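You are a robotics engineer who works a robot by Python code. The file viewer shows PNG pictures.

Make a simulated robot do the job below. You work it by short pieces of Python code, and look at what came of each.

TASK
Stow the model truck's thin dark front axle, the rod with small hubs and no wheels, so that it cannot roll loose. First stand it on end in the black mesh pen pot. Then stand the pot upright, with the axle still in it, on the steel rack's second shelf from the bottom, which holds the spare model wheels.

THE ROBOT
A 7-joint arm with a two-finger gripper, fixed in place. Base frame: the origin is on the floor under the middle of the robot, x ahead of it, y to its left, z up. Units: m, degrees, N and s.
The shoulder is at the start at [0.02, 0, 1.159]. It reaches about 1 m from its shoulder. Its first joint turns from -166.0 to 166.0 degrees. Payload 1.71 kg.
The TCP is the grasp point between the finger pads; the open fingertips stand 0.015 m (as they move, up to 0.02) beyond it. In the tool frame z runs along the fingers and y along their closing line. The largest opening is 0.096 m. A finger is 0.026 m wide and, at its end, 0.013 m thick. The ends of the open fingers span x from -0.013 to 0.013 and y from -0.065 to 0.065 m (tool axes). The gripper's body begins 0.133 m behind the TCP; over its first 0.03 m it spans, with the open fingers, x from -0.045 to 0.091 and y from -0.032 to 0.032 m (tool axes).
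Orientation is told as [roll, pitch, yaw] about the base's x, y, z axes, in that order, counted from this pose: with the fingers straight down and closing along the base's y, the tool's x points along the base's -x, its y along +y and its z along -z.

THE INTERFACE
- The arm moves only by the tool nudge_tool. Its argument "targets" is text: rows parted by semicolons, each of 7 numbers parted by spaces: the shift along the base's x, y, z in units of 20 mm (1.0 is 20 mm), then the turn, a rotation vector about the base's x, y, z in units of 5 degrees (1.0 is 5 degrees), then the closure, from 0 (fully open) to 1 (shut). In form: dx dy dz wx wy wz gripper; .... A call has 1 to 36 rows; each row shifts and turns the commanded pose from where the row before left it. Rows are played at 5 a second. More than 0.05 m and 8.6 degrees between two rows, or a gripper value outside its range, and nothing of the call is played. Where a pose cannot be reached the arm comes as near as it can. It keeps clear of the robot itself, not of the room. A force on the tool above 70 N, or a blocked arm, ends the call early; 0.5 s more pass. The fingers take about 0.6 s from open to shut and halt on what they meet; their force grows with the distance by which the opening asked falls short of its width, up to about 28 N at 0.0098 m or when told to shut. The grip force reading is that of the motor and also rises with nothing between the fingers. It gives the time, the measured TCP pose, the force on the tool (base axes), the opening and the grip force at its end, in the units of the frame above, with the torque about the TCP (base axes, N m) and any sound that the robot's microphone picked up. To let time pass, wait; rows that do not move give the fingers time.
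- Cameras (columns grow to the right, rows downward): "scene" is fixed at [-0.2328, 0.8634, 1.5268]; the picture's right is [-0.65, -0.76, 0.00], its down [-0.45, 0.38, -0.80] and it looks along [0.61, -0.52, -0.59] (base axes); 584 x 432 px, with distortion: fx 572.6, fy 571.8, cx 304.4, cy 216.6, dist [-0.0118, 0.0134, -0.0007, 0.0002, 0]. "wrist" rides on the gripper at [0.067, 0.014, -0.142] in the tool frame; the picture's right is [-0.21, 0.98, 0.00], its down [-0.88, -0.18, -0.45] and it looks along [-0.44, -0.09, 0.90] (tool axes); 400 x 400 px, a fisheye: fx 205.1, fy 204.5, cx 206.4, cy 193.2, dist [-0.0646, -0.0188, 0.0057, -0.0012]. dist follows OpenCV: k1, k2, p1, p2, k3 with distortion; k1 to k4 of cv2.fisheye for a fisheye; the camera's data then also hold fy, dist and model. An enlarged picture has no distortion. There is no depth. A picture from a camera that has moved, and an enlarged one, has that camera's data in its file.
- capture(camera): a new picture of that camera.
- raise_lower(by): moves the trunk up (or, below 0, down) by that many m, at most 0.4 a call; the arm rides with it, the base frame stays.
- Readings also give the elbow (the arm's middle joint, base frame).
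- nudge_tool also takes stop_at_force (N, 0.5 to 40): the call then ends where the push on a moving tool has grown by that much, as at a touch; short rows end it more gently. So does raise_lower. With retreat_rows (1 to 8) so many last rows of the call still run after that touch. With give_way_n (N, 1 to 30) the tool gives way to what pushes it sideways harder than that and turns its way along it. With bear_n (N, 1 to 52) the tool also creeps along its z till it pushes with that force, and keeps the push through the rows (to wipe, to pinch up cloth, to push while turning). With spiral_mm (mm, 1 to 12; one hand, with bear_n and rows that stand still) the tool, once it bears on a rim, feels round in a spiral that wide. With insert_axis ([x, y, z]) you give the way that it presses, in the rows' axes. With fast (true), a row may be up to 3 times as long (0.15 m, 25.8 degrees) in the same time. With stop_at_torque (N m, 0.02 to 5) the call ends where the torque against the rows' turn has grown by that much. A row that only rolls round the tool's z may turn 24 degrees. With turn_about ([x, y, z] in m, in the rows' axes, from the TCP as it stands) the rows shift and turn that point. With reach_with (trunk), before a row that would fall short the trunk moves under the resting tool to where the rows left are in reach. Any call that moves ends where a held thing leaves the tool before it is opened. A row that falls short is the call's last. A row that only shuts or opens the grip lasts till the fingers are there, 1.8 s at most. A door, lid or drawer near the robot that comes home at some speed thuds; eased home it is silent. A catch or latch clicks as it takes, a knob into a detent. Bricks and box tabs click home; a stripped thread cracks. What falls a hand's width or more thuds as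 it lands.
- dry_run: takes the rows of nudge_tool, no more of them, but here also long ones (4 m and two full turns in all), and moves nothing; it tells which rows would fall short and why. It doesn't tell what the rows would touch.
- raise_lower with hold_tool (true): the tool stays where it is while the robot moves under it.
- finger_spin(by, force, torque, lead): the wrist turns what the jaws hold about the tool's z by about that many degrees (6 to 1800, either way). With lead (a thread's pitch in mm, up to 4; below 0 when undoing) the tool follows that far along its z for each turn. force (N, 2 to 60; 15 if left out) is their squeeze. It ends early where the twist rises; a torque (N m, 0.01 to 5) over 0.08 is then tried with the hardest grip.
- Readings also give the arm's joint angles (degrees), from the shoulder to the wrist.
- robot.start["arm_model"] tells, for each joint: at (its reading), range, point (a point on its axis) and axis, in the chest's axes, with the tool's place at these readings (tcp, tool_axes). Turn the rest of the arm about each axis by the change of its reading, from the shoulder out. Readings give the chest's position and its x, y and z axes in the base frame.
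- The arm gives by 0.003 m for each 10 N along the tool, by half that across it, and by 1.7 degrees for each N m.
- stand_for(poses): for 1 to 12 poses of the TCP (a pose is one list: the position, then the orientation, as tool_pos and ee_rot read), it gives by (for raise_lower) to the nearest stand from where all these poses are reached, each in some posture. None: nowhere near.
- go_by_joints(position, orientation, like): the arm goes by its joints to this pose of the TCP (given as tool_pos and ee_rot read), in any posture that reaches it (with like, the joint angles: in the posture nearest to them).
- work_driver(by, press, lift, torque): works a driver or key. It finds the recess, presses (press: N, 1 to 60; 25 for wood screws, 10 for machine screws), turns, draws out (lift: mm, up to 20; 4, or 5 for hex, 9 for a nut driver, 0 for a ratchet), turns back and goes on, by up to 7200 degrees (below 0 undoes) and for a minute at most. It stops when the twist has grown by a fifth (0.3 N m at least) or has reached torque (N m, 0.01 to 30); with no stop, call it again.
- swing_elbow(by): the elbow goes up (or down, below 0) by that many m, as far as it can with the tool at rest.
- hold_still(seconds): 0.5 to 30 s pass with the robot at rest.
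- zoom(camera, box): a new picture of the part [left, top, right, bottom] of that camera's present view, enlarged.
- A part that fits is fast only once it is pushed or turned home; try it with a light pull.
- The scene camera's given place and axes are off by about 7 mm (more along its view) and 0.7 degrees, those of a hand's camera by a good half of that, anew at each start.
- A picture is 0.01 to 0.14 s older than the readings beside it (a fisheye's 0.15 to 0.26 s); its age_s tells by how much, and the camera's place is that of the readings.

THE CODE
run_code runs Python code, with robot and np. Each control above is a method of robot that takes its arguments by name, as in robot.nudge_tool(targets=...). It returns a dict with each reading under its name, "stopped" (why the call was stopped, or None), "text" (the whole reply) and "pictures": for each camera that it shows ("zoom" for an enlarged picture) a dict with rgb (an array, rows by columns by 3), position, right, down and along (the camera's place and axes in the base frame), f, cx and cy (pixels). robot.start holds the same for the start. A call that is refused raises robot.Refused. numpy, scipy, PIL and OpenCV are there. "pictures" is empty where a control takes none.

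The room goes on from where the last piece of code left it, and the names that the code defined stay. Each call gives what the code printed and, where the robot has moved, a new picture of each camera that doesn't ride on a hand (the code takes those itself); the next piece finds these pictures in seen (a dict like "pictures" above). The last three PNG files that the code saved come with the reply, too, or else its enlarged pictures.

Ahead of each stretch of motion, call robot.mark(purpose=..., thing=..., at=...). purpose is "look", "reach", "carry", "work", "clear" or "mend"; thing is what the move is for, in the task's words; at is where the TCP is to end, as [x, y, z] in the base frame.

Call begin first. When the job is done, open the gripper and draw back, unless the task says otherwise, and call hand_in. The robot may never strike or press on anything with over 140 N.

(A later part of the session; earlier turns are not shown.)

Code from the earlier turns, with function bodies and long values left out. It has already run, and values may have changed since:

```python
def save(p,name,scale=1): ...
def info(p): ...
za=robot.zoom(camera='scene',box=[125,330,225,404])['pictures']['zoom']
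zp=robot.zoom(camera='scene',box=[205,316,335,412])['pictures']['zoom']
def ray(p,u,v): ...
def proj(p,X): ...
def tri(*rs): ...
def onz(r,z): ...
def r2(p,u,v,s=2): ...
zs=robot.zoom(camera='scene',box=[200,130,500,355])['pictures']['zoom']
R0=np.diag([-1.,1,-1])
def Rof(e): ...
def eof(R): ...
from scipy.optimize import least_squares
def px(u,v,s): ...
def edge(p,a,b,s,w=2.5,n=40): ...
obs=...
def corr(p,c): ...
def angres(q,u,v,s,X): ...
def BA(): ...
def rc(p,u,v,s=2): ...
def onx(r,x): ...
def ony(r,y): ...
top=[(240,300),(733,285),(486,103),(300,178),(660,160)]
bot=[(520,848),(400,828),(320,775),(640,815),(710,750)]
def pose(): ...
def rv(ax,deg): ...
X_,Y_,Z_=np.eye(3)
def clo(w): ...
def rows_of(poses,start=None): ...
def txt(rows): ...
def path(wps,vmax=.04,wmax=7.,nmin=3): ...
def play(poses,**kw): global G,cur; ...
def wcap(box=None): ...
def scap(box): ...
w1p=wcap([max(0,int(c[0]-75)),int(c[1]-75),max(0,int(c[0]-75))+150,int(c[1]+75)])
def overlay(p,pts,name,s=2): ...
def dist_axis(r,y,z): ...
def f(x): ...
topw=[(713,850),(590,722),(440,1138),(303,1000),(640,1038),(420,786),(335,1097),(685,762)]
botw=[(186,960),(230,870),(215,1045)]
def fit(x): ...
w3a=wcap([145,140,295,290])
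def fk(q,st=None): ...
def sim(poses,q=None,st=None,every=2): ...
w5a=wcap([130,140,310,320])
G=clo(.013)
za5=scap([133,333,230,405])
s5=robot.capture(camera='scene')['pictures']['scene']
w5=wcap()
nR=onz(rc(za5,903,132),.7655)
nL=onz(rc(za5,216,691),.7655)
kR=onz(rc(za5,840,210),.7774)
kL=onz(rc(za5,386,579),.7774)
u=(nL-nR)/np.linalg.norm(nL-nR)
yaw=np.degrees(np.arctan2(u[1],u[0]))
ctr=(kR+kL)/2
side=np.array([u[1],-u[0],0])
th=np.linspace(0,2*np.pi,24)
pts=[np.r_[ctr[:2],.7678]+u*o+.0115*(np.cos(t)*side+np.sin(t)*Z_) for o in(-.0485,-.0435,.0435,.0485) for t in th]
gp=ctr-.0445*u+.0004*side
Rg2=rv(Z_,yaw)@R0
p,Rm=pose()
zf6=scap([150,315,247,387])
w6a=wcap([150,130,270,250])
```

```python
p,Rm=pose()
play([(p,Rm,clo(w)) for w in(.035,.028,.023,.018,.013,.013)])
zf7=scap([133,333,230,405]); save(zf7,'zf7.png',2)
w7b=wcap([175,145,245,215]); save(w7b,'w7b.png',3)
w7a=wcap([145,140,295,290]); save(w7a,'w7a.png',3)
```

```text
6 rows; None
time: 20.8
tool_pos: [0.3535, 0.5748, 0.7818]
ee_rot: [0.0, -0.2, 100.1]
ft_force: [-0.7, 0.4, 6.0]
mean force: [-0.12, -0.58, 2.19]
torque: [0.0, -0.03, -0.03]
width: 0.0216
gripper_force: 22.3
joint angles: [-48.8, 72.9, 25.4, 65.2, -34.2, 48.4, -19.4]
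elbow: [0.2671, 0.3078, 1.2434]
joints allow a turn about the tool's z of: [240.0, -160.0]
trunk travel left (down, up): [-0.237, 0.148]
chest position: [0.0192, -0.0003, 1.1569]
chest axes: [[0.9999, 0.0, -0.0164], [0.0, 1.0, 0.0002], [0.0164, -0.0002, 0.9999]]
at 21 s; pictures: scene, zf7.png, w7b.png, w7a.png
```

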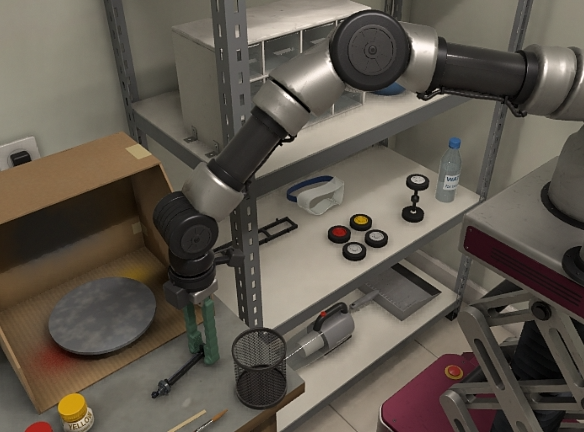

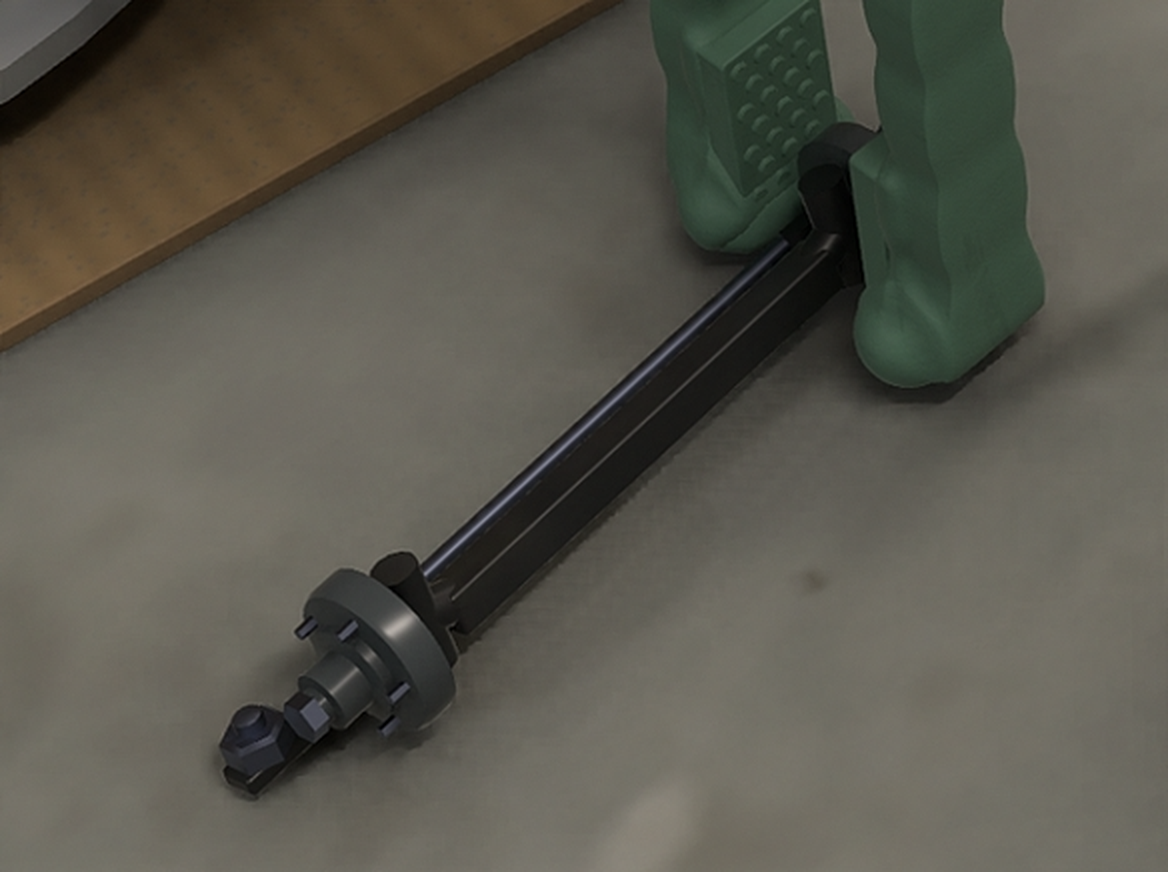

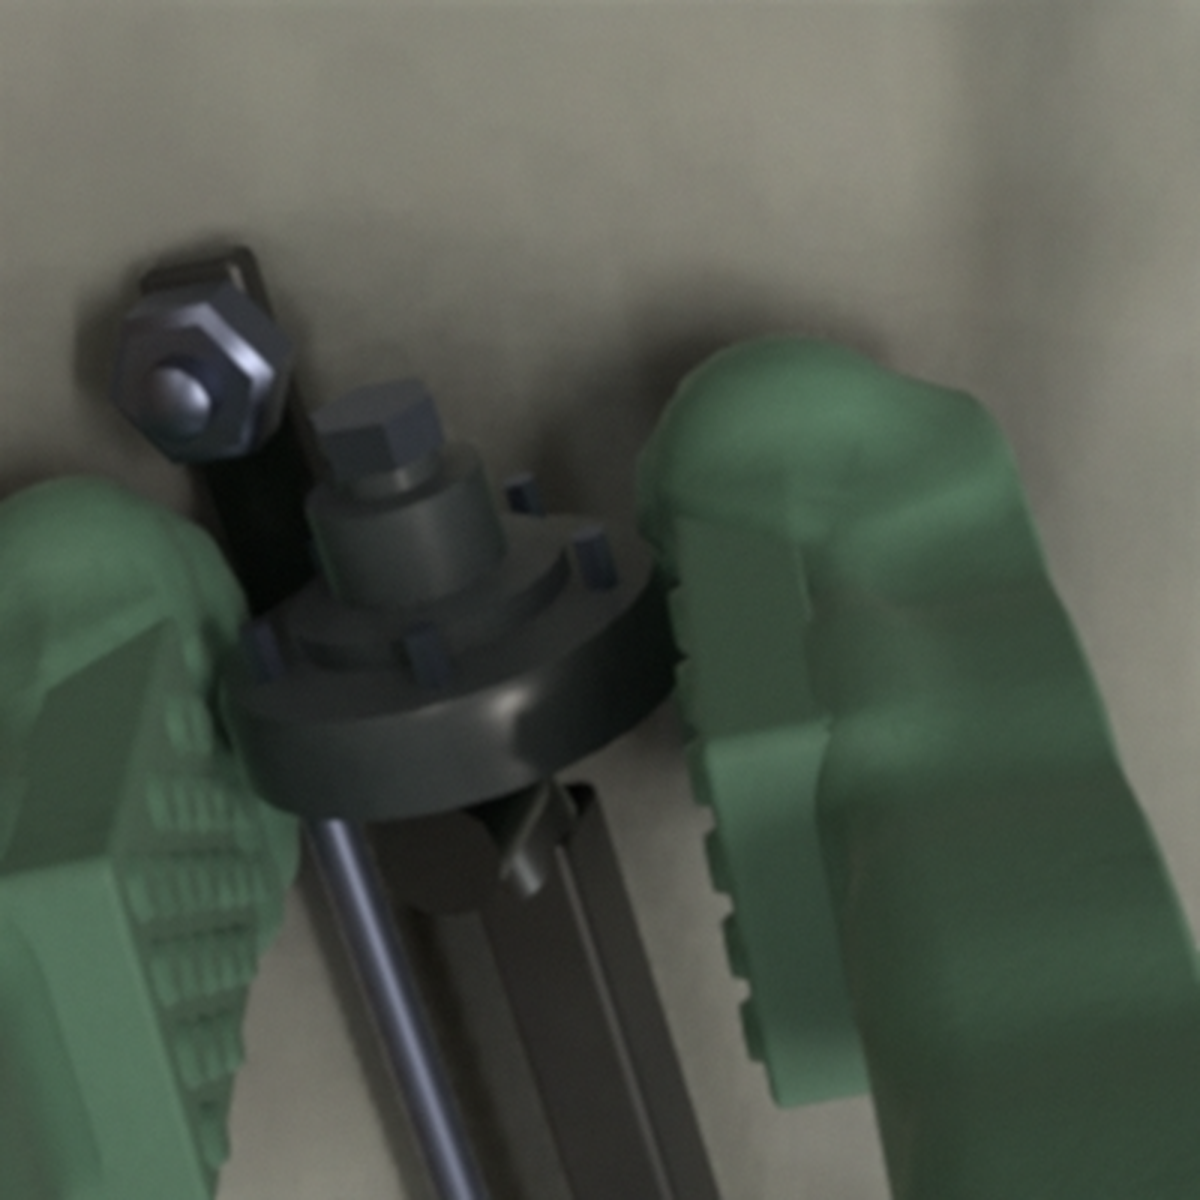

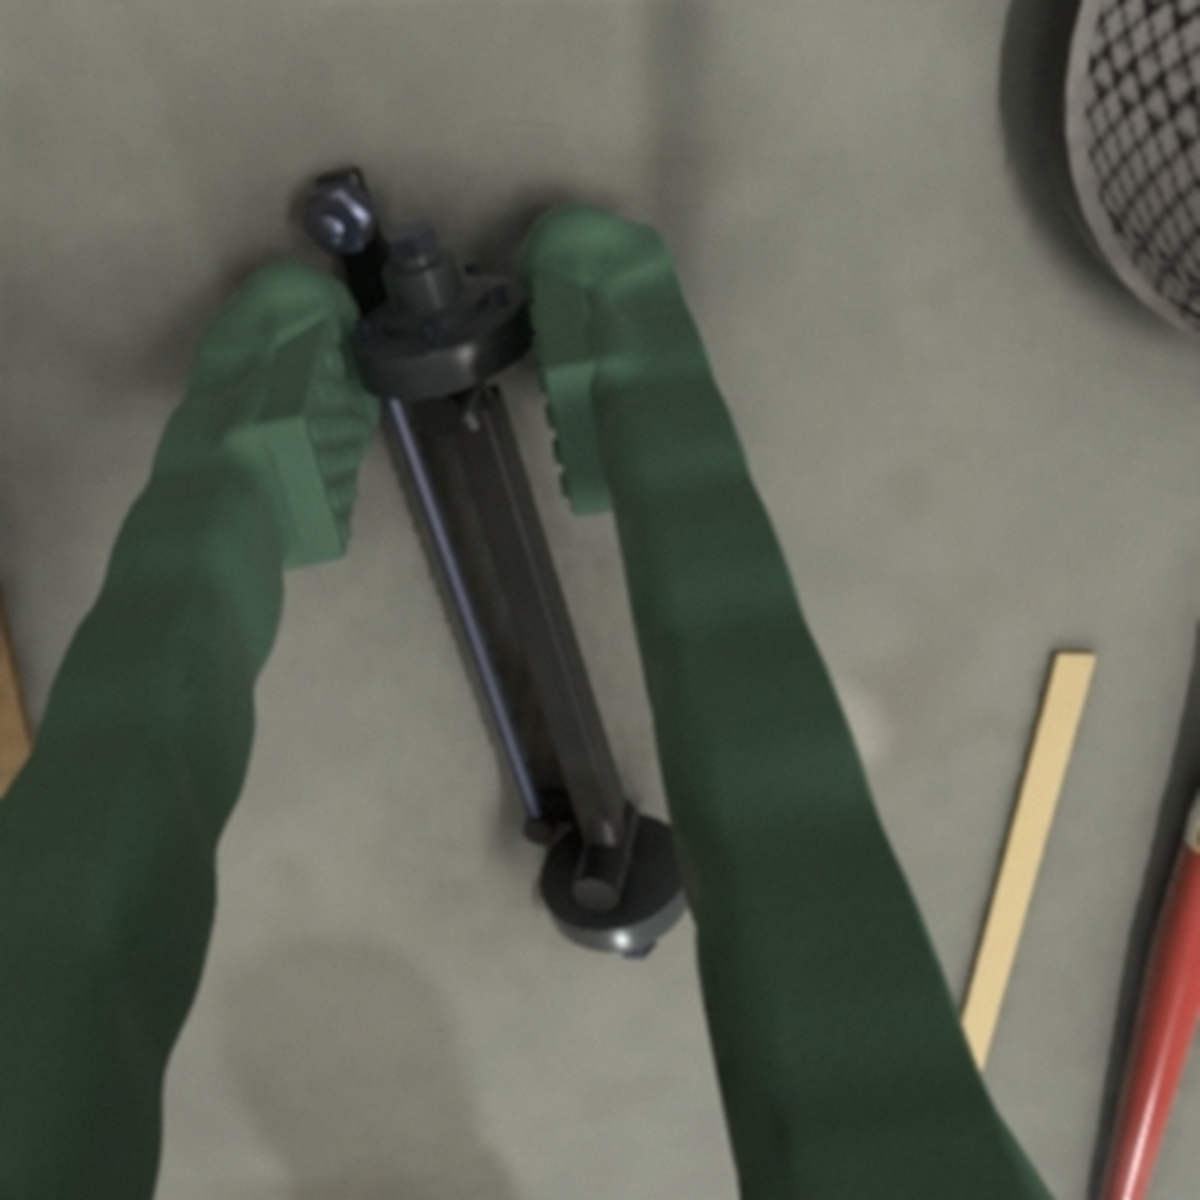

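```python
robot.mark(purpose='carry',thing='front axle',at=[.24,.545,.875])
p,Rm=pose()
play([(p+np.array([0,0,dz]),Rm,G) for dz in(.002,.006,.012,.018,.022)])
w8b=wcap([175,145,245,215]); save(w8b,'w8b.png',3)
w8a=wcap([145,140,295,290]); save(w8a,'w8a.png',3)
zf8=scap([133,325,230,397]); save(zf8,'zf8.png',2)
```

```text
5 rows; None
time: 22.1
tool_pos: [0.353, 0.5751, 0.803]
ee_rot: [-0.1, -0.1, 100.0]
ft_force: [0.2, 0.1, -0.5]
torque: [0.0, -0.01, -0.01]
width: 0.0214
gripper_force: 16.1
joint angles: [-48.5, 70.5, 25.8, 66.6, -33.6, 49.4, -19.4]
elbow: [0.2673, 0.3037, 1.2572]
joints allow a turn about the tool's z of: [240.0, -160.0]
trunk travel left (down, up): [-0.237, 0.148]
chest position: [0.0194, 0.0001, 1.1568]
chest axes: [[0.9999, 0.0, -0.0166], [0.0, 1.0, -0.0001], [0.0166, 0.0001, 0.9999]]
at 22 s; pictures: scene, w8b.png, w8a.png, zf8.png
```

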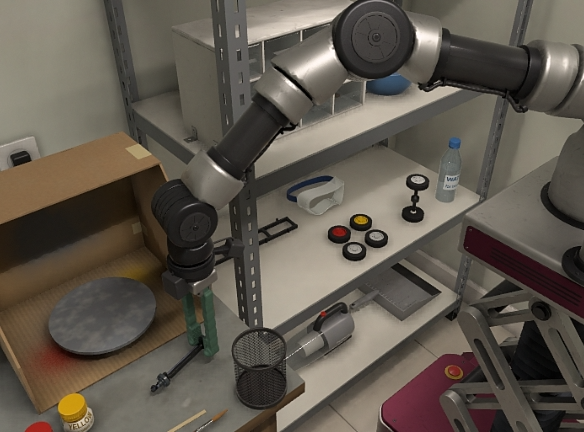

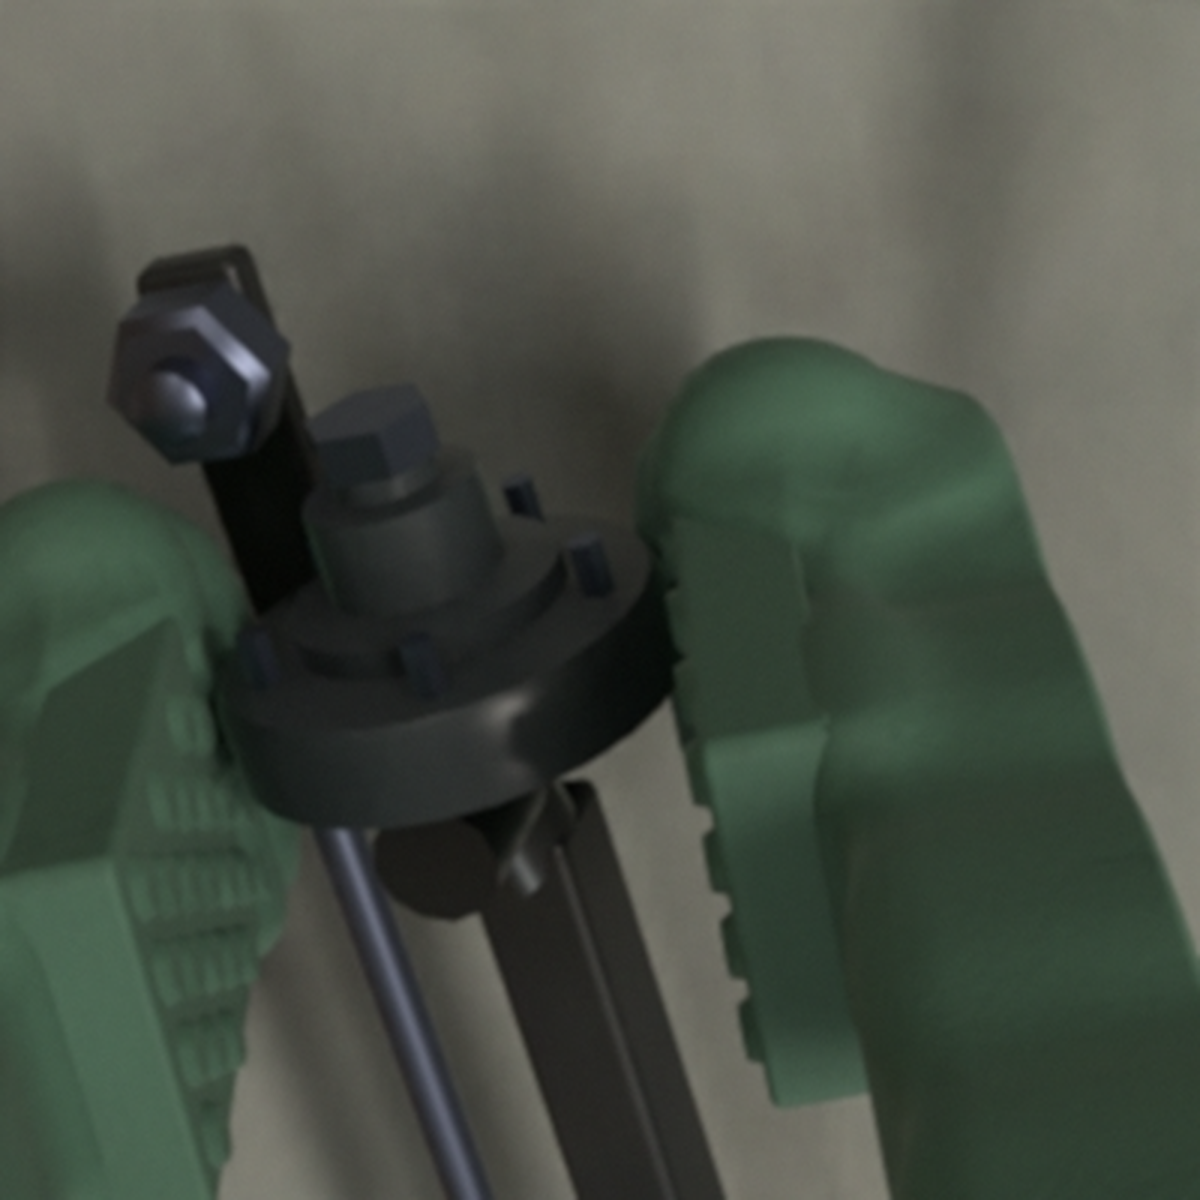

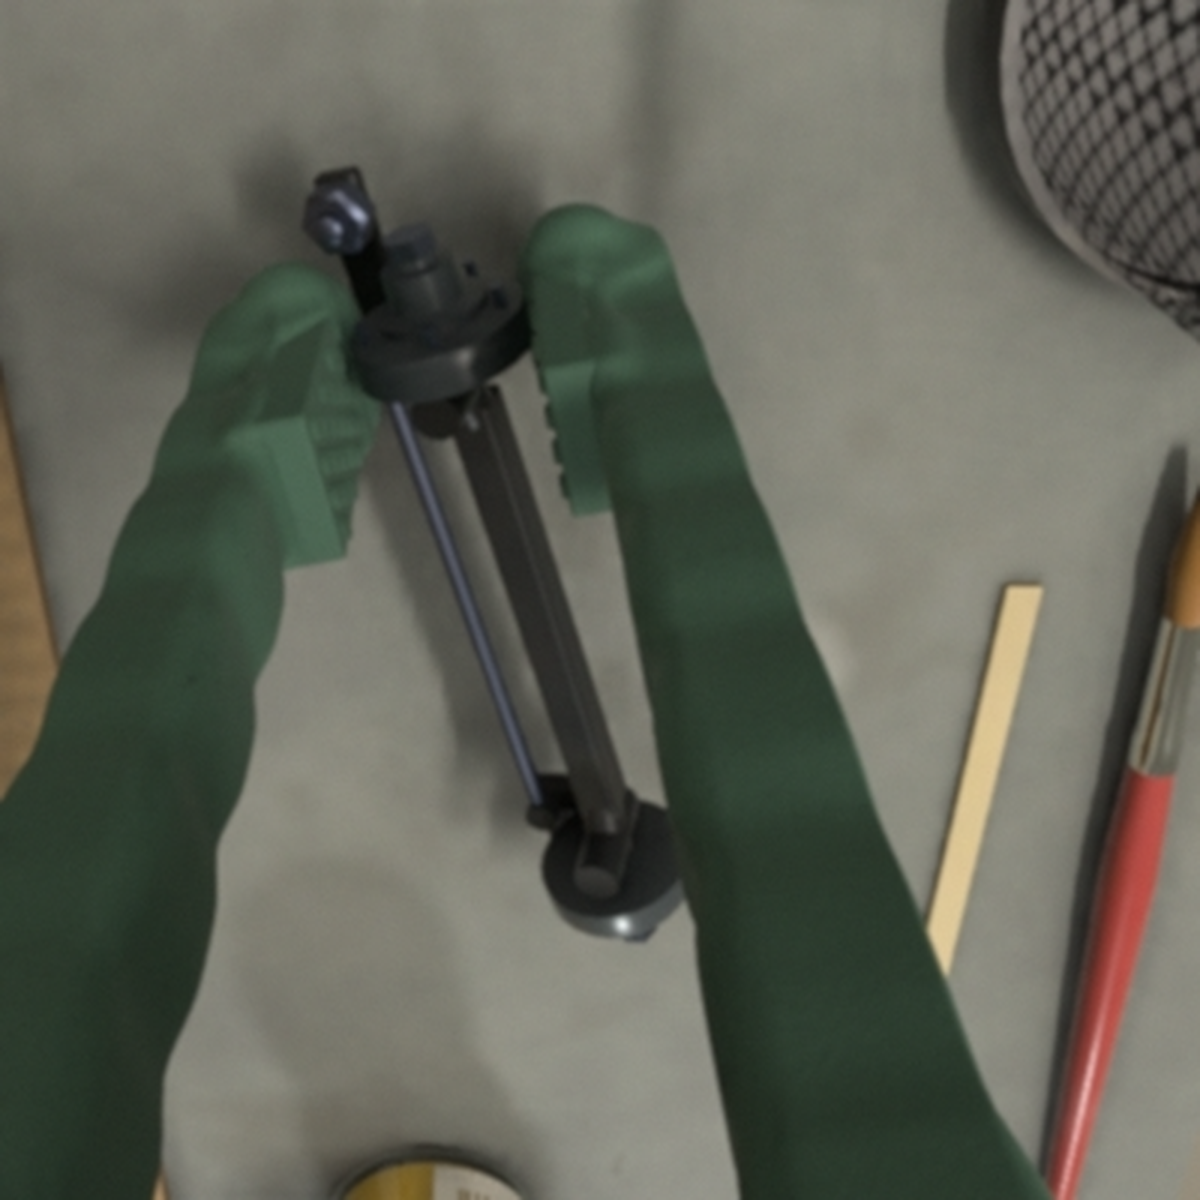

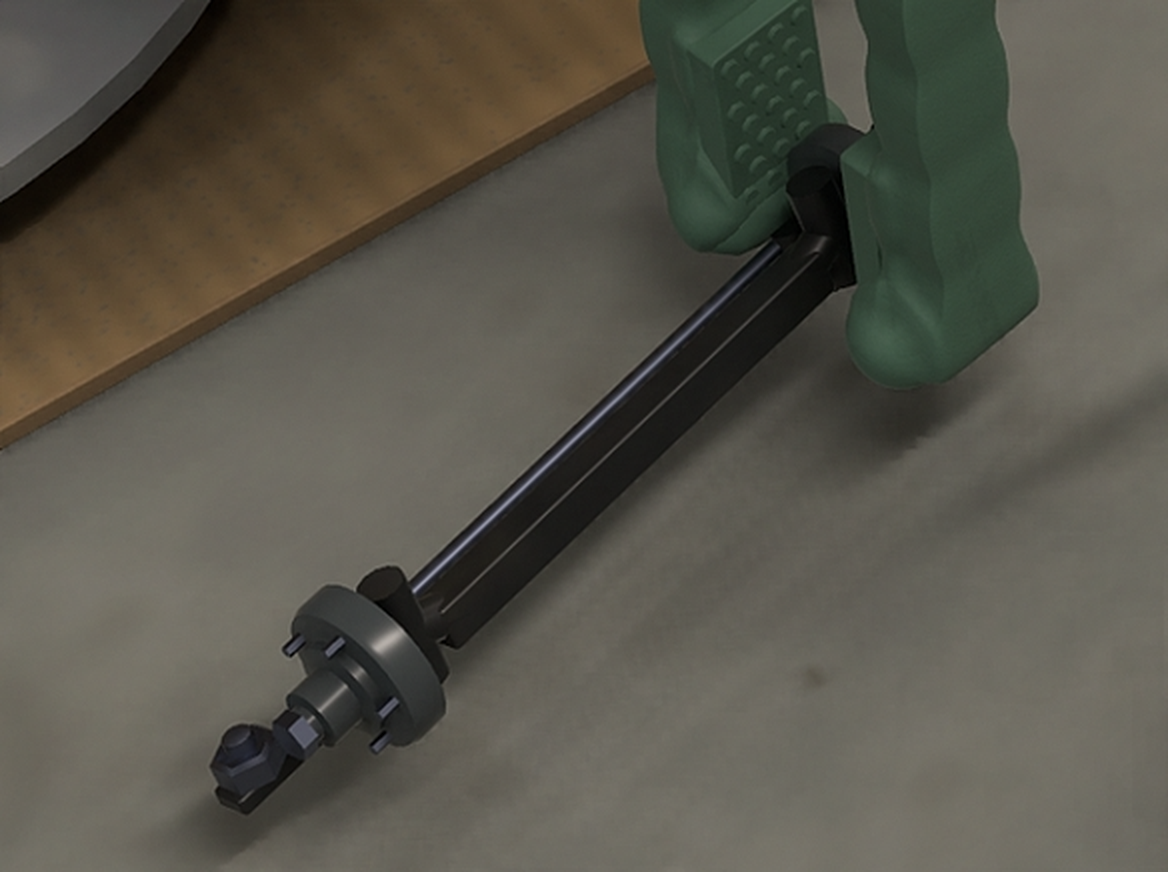

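```python
P8,R8=pose()
X,e=tri(rc(zf8,380,584),rc(w8a,598,878,3)); print('kingL',R8.T@(X-P8),e)
X,e=tri(rc(zf8,811,182),rc(w8b,435,868,3)); print('kingR',R8.T@(X-P8),e)
def turn(s):
    pit=83*s; yw=100+80*(1-(1-s)**1.35); a=np.radians(pit)
    return (np.array([.353-.013*s,.575-.02*s,.779+.112*np.sin(a)+.024*np.cos(a)+.05*s*s]),Rof([0,pit,yw]),G)
S1=[.02,.065,.125,.185,.245,.305,.365,.425,.475,.5]; S2=[.525,.58,.65,.72,.79,.86,.93,1.]
print(robot.dry_run(targets=txt(rows_of([turn(s) for s in S1+S2])))['text'])
print(np.linalg.norm(np.array(rows_of([turn(s) for s in S1+S2]))[:,3:6],axis=1)*5)
sim([turn(s) for s in S1+S2],every=3)
```

```text
kingL [-0.0842  0.0035  0.0052] [0.0003, 0.0003]
kingR [-0.0045 -0.0027  0.0026] [0.0008, 0.0008]
every row is in reach
[2.781  6.0707 7.9956 7.88   7.7601 7.6355 7.5057 7.3698 6.0332 2.9784
 2.9519 6.3968 7.938  7.6922 7.4201 7.1107 6.7412 6.215 ]
0 [0.353 0.575 0.806] [-48.  73.  27.  62. -33.  54. -24.] el [0.27 0.31 1.24] wr [0.35 0.58 1.06] 0.1
3 [0.351 0.571 0.834] [-55.  75.  24.  51. -39.  70. -37.] el [0.23 0.34 1.23] wr [0.32 0.63 1.08] 0.1
6 [0.348 0.568 0.863] [-63.  74.  20.  51. -48.  77. -46.] el [0.19 0.36 1.23] wr [0.25 0.66 1.08] 0.0
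9 [0.346 0.565 0.884] [-68.  71.  15.  59. -56.  77. -47.] el [0.16 0.37 1.25] wr [0.2  0.65 1.08] 0.0
12 [0.345 0.562 0.905] [-73.  68.  10.  70. -67.  74. -43.] el [0.12 0.37 1.27] wr [0.15 0.63 1.06] 0.0
15 [0.342 0.558 0.93 ] [-81.  66.   1.  84. -83.  74. -32.] el [0.08 0.38 1.28] wr [0.1  0.58 1.01] 0.0
17 [0.34  0.555 0.943] [-86.  69.  -4.  88. -91.  78. -24.] el [0.05 0.39 1.27] wr [0.08 0.56 0.97] 0.0
at 22 s; pictures: scene
```

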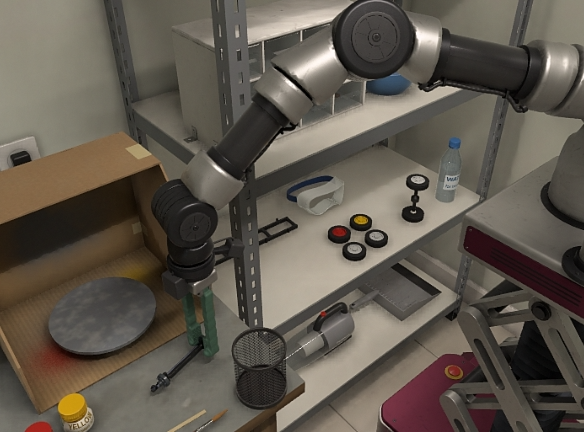

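```python
play([turn(s) for s in [.015,.045,.085,.128,.171,.214,.257,.30,.343,.386,.429,.472,.5]])
w9b=wcap([175,145,245,215]); save(w9b,'w9b.png',2)
w9a=wcap([145,140,295,290]); save(w9a,'w9a.png',3)
```

```text
13 rows; None
time: 25.2
tool_pos: [0.3457, 0.5655, 0.8837]
ee_rot: [0.3, 41.6, 149.1]
ft_force: [0.2, 0.3, -0.4]
torque: [0.01, -0.01, -0.01]
width: 0.0214
gripper_force: 16.3
joint angles: [-69.4, 69.8, 14.4, 60.8, -55.8, 77.0, -45.4]
elbow: [0.1489, 0.3685, 1.2629]
joints allow a turn about the tool's z of: [240.0, -130.0]
trunk travel left (down, up): [-0.237, 0.148]
chest position: [0.0196, 0.0002, 1.1568]
chest axes: [[0.9999, 0.0, -0.0168], [0.0, 1.0, -0.0002], [0.0168, 0.0002, 0.9999]]
at 25 s; pictures: scene, w9b.png, w9a.png
```

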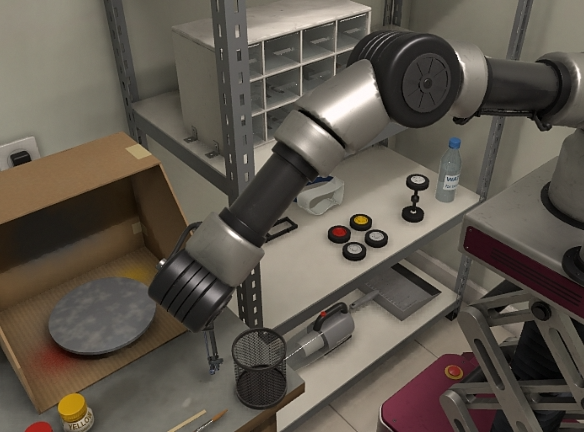

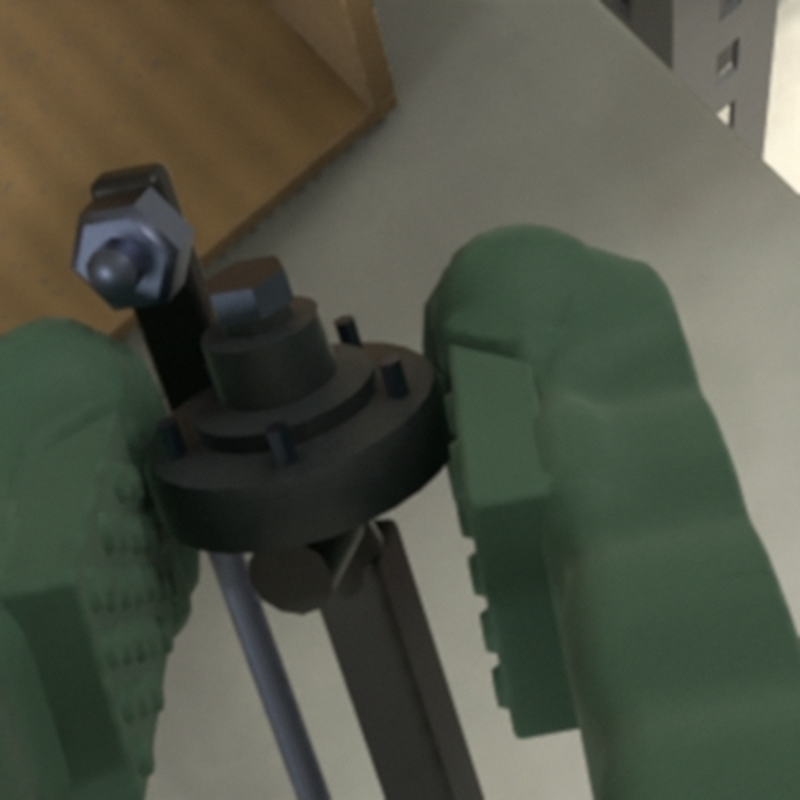

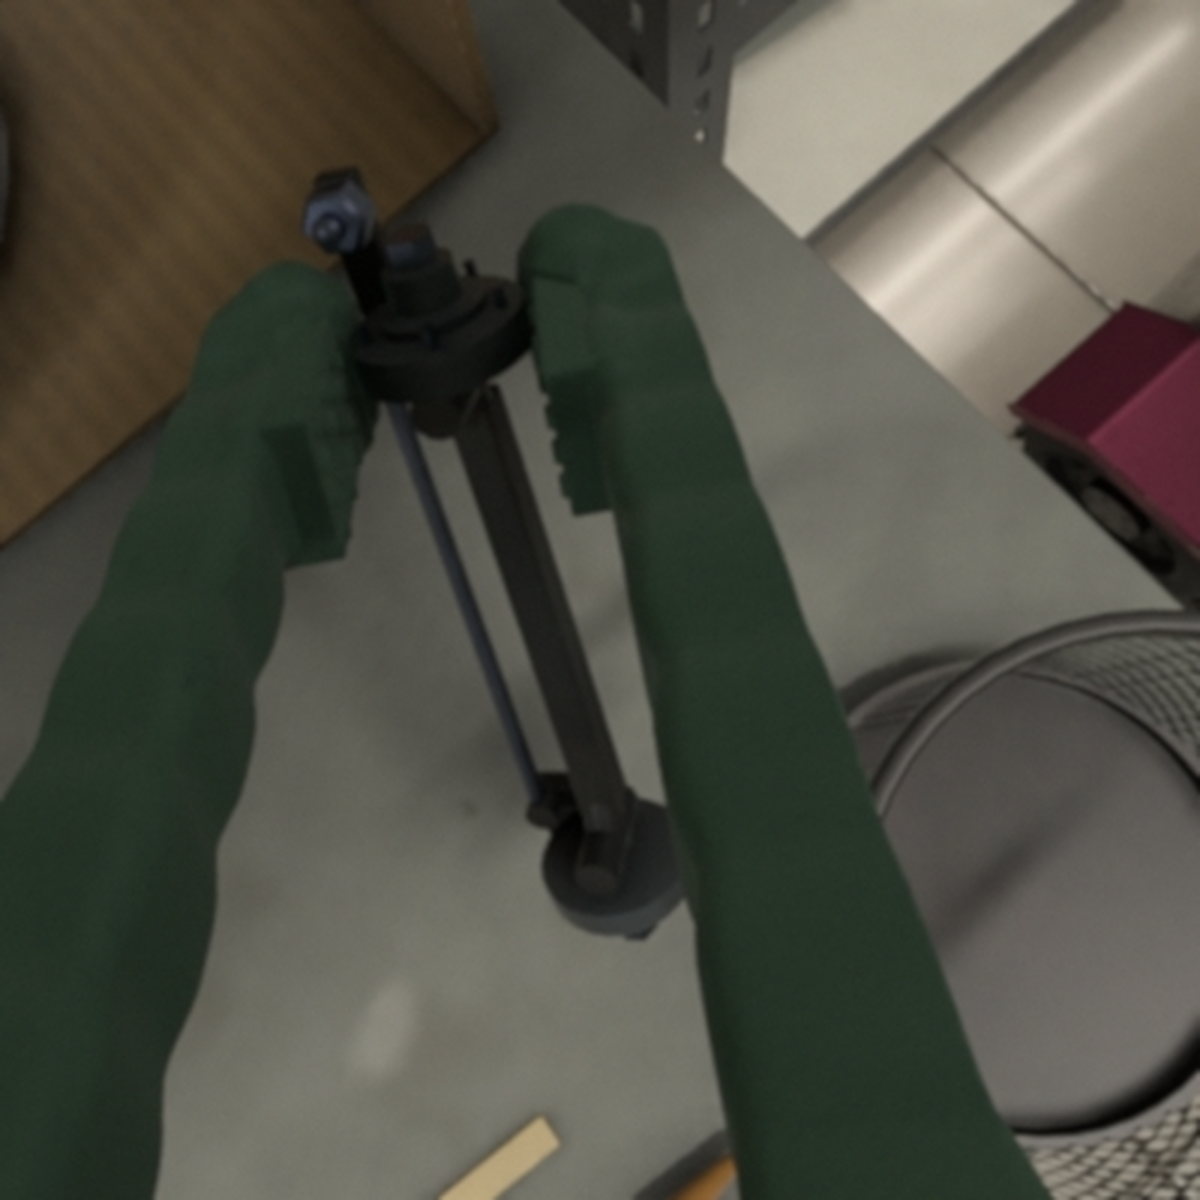

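```python
Ri=Rof([0,77,180])
pl=path([([.343,.558,.945],Rof([0,62,168]),G),([.315,.55,.99],Rof([0,74,178]),G),([.244,.544,.993],Ri,G)],vmax=.02,wmax=5.3)
print(np.array([p+Q@np.array([-.11,.001,.025]) for p,Q,g in pl])[::2])
play(pl)
w10=wcap([140,160,320,340]); save(w10,'w10.png',3)
zf10=scap([190,270,340,420]); save(zf10,'zf10.png',2)
```

```text
[[0.2893 0.5973 0.7927]
 [0.294  0.5892 0.8001]
 [0.3018 0.5766 0.8149]
 [0.312  0.5648 0.833 ]
 [0.3166 0.5547 0.8612]
 [0.305  0.5482 0.8779]
 [0.2747 0.5448 0.8798]
 [0.2472 0.5432 0.8802]]
16 rows; None
time: 28.9
tool_pos: [0.2448, 0.5427, 0.9921]
ee_rot: [-0.6, 76.9, 179.4]
ft_force: [0.6, 0.5, -0.7]
torque: [0.01, 0.0, -0.01]
width: 0.0214
gripper_force: 16.4
joint angles: [-89.7, 58.3, 7.0, 95.9, -84.3, 85.9, -25.4]
elbow: [0.0166, 0.3643, 1.3357]
joints allow a turn about the tool's z of: [30.0, -140.0]
trunk travel left (down, up): [-0.237, 0.148]
chest position: [0.019, 0.0004, 1.1568]
chest axes: [[0.9999, 0.0, -0.0164], [0.0, 1.0, -0.0001], [0.0164, 0.0001, 0.9999]]
at 29 s; pictures: scene, w10.png, zf10.png
```

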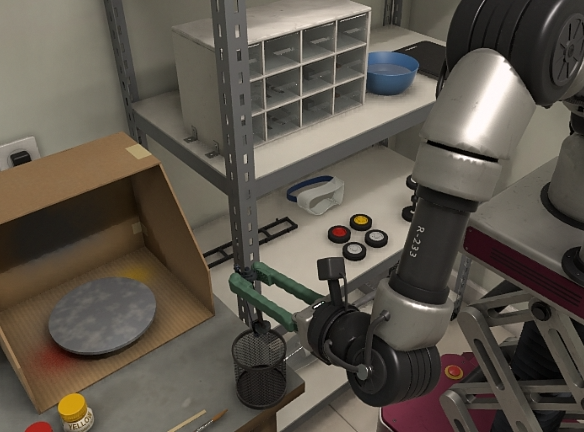

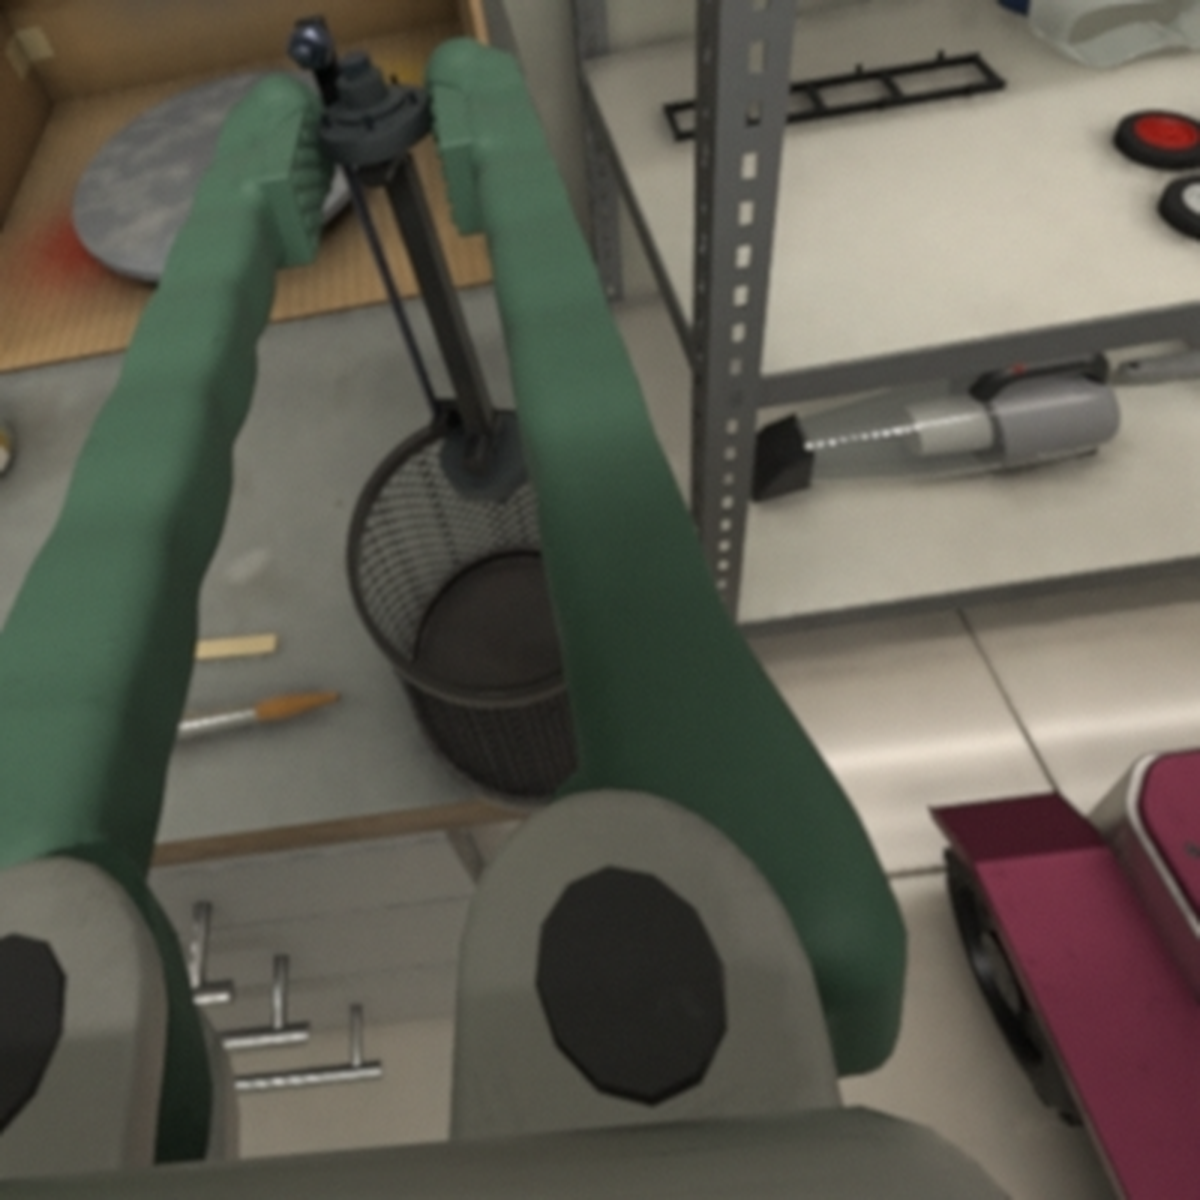

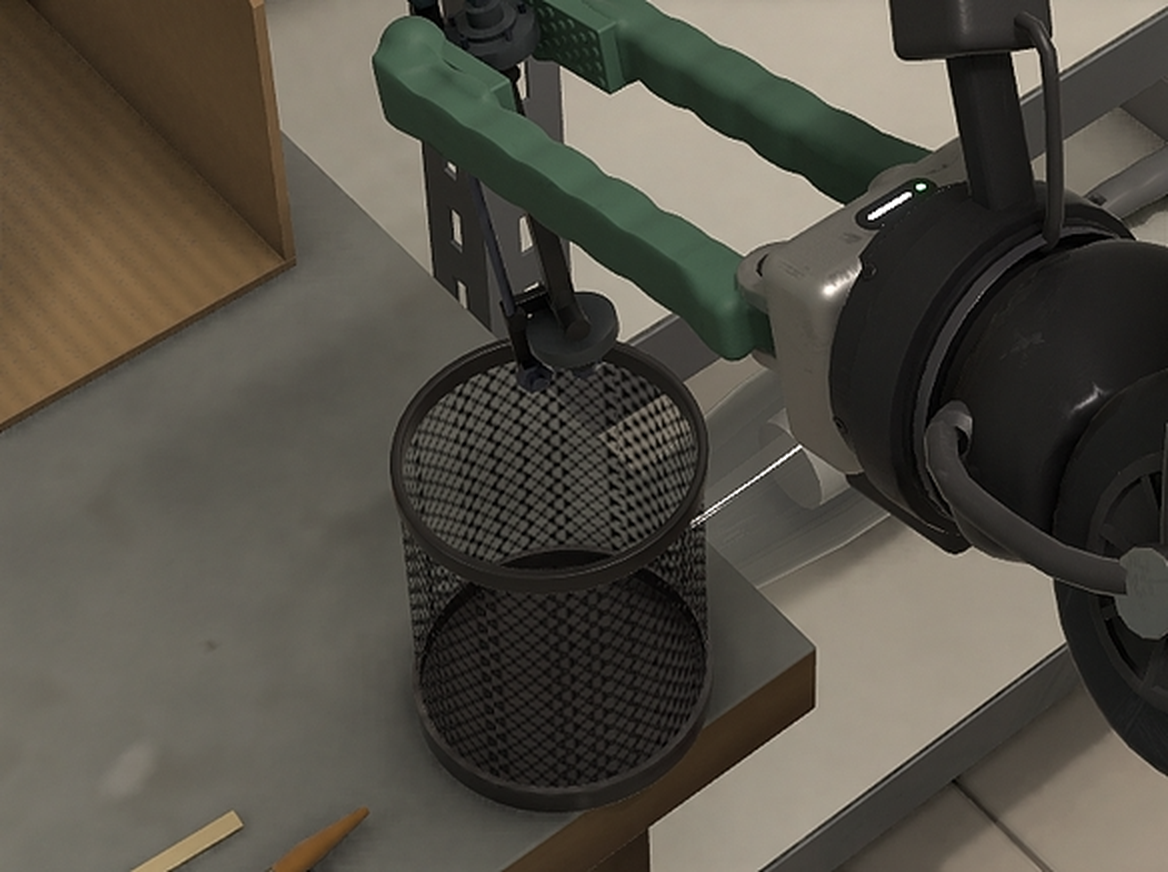

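```python
obs['stick end'].append((w10,276,643,3)); obs['brush'].append((w10,339,696,3))
obs['box corner'].append((w9a,497,126,3))
obs['frame']=[(zs,380,370,2),(w10,1003,82,3)]
obs['vacbtn']=[(zs,481,711,2),(w10,1019,370,3)]
obs['spot']=[(za5,812,581,2),(w9a,468,806,3),(w3a,831,437,3),(w5a,691,377,3)]
C=BA()
ZB=tri(*[rc(*o) for o in obs['spot']])[0][2]
top10=[(346,560),(375,468),(420,432),(372,640),(430,695),(510,707)]
bot10=[(440,752),(490,789),(540,798)]
def fit(x):
    r=[np.linalg.norm(onz(rc(p,*q,s),x[2]-.002)[:2]-x[:2])-x[3] for p,s,Q in[(zp,2,top),(w1p,3,[topw[i] for i in(0,1,2,4,7)]),(w10,3,top10[:3])] for q in Q]
    r+=[np.linalg.norm(onz(rc(p,*q,s),x[2]-.007)[:2]-x[:2])-x[3] for p,s,Q in[(zp,2,[(480,510),(350,482),(640,468)]),(w1p,3,[topw[3]]),(w10,3,top10[4:])] for q in Q]
    r+=[np.linalg.norm(onz(rc(p,*q,s),ZB+.0005)[:2]-x[:2])-x[4] for p,s,Q in[(zp,2,bot),(w1p,3,botw),(w10,3,bot10)] for q in Q]
    return np.array(r)*1000
r=least_squares(fit,[.24,.54,.85,.041,.04]);print('pot',ZB,r.x,r.fun); POT=r.x
P10,R10=pose(); X,e=tri(rc(zf10,579,328),rc(w10,472,467,3)); print('kingL',X,R10.T@(X-P10),e)
```

```text
cost 15.566767621665822 scene [ 0.001   0.0002 -0.0039] [-0.1854  0.2937 -0.3756] wrist [ 0.      0.003  -0.0034] [-0.3303  0.0262 -0.164 ] yaw 0.08991663801297113 pad [ 0.0085  0.042  -0.0231]
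corner [0.2061 0.48   0.7597] [0.0007 0.0006 0.0013] [0.0004, 0.0002, 0.0004]
corner low [0.206  0.4808 0.7336] [0.0011 0.001  0.002 ] [0.0003, 0.0003]
nut R [0.3539 0.5687 0.7686] [0.0005 0.0007 0.0015] [0.0004, 0.001, 0.0006]
nut L [0.3535 0.6903 0.7694] [0.0006 0.0011 0.0013] [0.0003, 0.0005, 0.0003]
stick end [0.262  0.633  0.7623] [0.0006 0.0008 0.0012] [0.0002, 0.0011, 0.0009, 0.0004]
box corner [0.4207 0.5109 0.7632] [0.0009 0.0006 0.0018] [0.0003, 0.0011, 0.0004, 0.001]
wheel1 [ 0.5682 -0.0075  0.5467] [0.002  0.0018 0.0031] [0.0004, 0.0004]
wheel2 [ 0.5687 -0.0922  0.5479] [0.002  0.0021 0.0034] [0.0001, 0.0001]
scale disp [ 0.5528 -0.3467  0.9688] [0.0027 0.0047 0.0034] [0.0001, 0.0001]
estop [ 0.2508 -0.0907  0.277 ] [0.0017 0.0026 0.0044] [0.0005, 0.0005]
cab bot [ 0.5927 -0.03    0.9478] [0.0015 0.0011 0.0019] [0.0003, 0.0003]
kingL [0.3654 0.6694 0.7807] [0.0006 0.001  0.0012] [0.0, 0.0]
brush [0.2389 0.6076 0.7677] [0.0006 0.0006 0.0011] [0.0003, 0.0002, 0.0001]
armR [0.3509 0.5644 0.764 ] [0.0005 0.0007 0.0016] [0.0003, 0.0003]
frame [0.7078 0.0755 0.5826] [0.0302 0.0247 0.0291] [0.0026, 0.0026]
vacbtn [0.5849 0.0826 0.3473] [0.0252 0.0241 0.0377] [0.0001, 0.0001]
spot [0.3154 0.608  0.7609] [0.0004 0.0007 0.0011] [0.0003, 0.0005, 0.0003, 0.0004]
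pot 0.760582937850366 [0.24   0.5423 0.8603 0.0409 0.0389] [-0.3881  0.2392  0.579   0.0546 -0.8692 -0.5836  0.6813 -0.7649  0.6179
  0.2578 -0.0239  0.5599 -0.4939 -0.0462 -0.3995  1.1793 -0.6073  0.246
 -0.2385  0.5136  0.0156  0.808   1.9346  2.2744 -0.1231 -1.3293  2.3409
 -0.7319 -2.6488 -3.0538]
kingL [0.2271 0.5403 0.9145] [-0.0796  0.0026  0.0003] [0.0003, 0.0003]
at 29 s; pictures: none, as the robot has not moved
```

```python
play(path([([.2435,.5425,.884],Ri,G)],vmax=.022))
p,Rm=pose()
play([(np.array([p[0],p[1],z]),Rm,G) for z in np.linspace(p[2],.872,12)[1:]],stop_at_force=1.5)
w11=wcap([130,130,310,310]); save(w11,'w11.png',3)
zf11=scap([205,305,335,415]); save(zf11,'zf11.png',2)
```

```text
8 rows; None
time: 30.8
tool_pos: [0.2431, 0.5413, 0.8834]
ee_rot: [-0.6, 76.9, 179.4]
ft_force: [-0.3, 0.6, -0.2]
torque: [-0.02, -0.01, 0.0]
width: 0.0214
gripper_force: 16.1
joint angles: [-90.6, 71.8, 5.6, 88.7, -85.5, 84.4, -19.3]
elbow: [0.0112, 0.3927, 1.248]
joints allow a turn about the tool's z of: [10.0, -150.0]
trunk travel left (down, up): [-0.237, 0.148]
chest position: [0.0191, 0.0004, 1.1568]
chest axes: [[0.9999, 0.0, -0.0164], [0.0, 1.0, -0.0002], [0.0164, 0.0002, 0.9999]]
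11 rows; stopped in row 10: the force on the tool changed by as much as was asked; the commanded pose now lies on the row's line, as far along as the tool got
time: 33.4
tool_pos: [0.2426, 0.5423, 0.8759]
ee_rot: [-0.5, 76.9, 179.5]
ft_force: [-0.4, -0.4, 0.7]
torque: [-0.01, -0.01, 0.01]
width: 0.0214
gripper_force: 16.2
joint angles: [-90.8, 72.8, 5.6, 88.0, -85.5, 84.3, -19.0]
elbow: [0.0102, 0.3963, 1.2395]
joints allow a turn about the tool's z of: [10.0, -150.0]
trunk travel left (down, up): [-0.237, 0.149]
chest position: [0.0191, 0.0004, 1.1567]
chest axes: [[0.9999, 0.0, -0.0164], [0.0, 1.0, -0.0002], [0.0164, 0.0002, 0.9999]]
stopped in row 10: the force on the tool changed by as much as was asked; the commanded pose now lies on the row's line, as far along as the tool got
at 33 s; pictures: scene, w11.png, zf11.png
```

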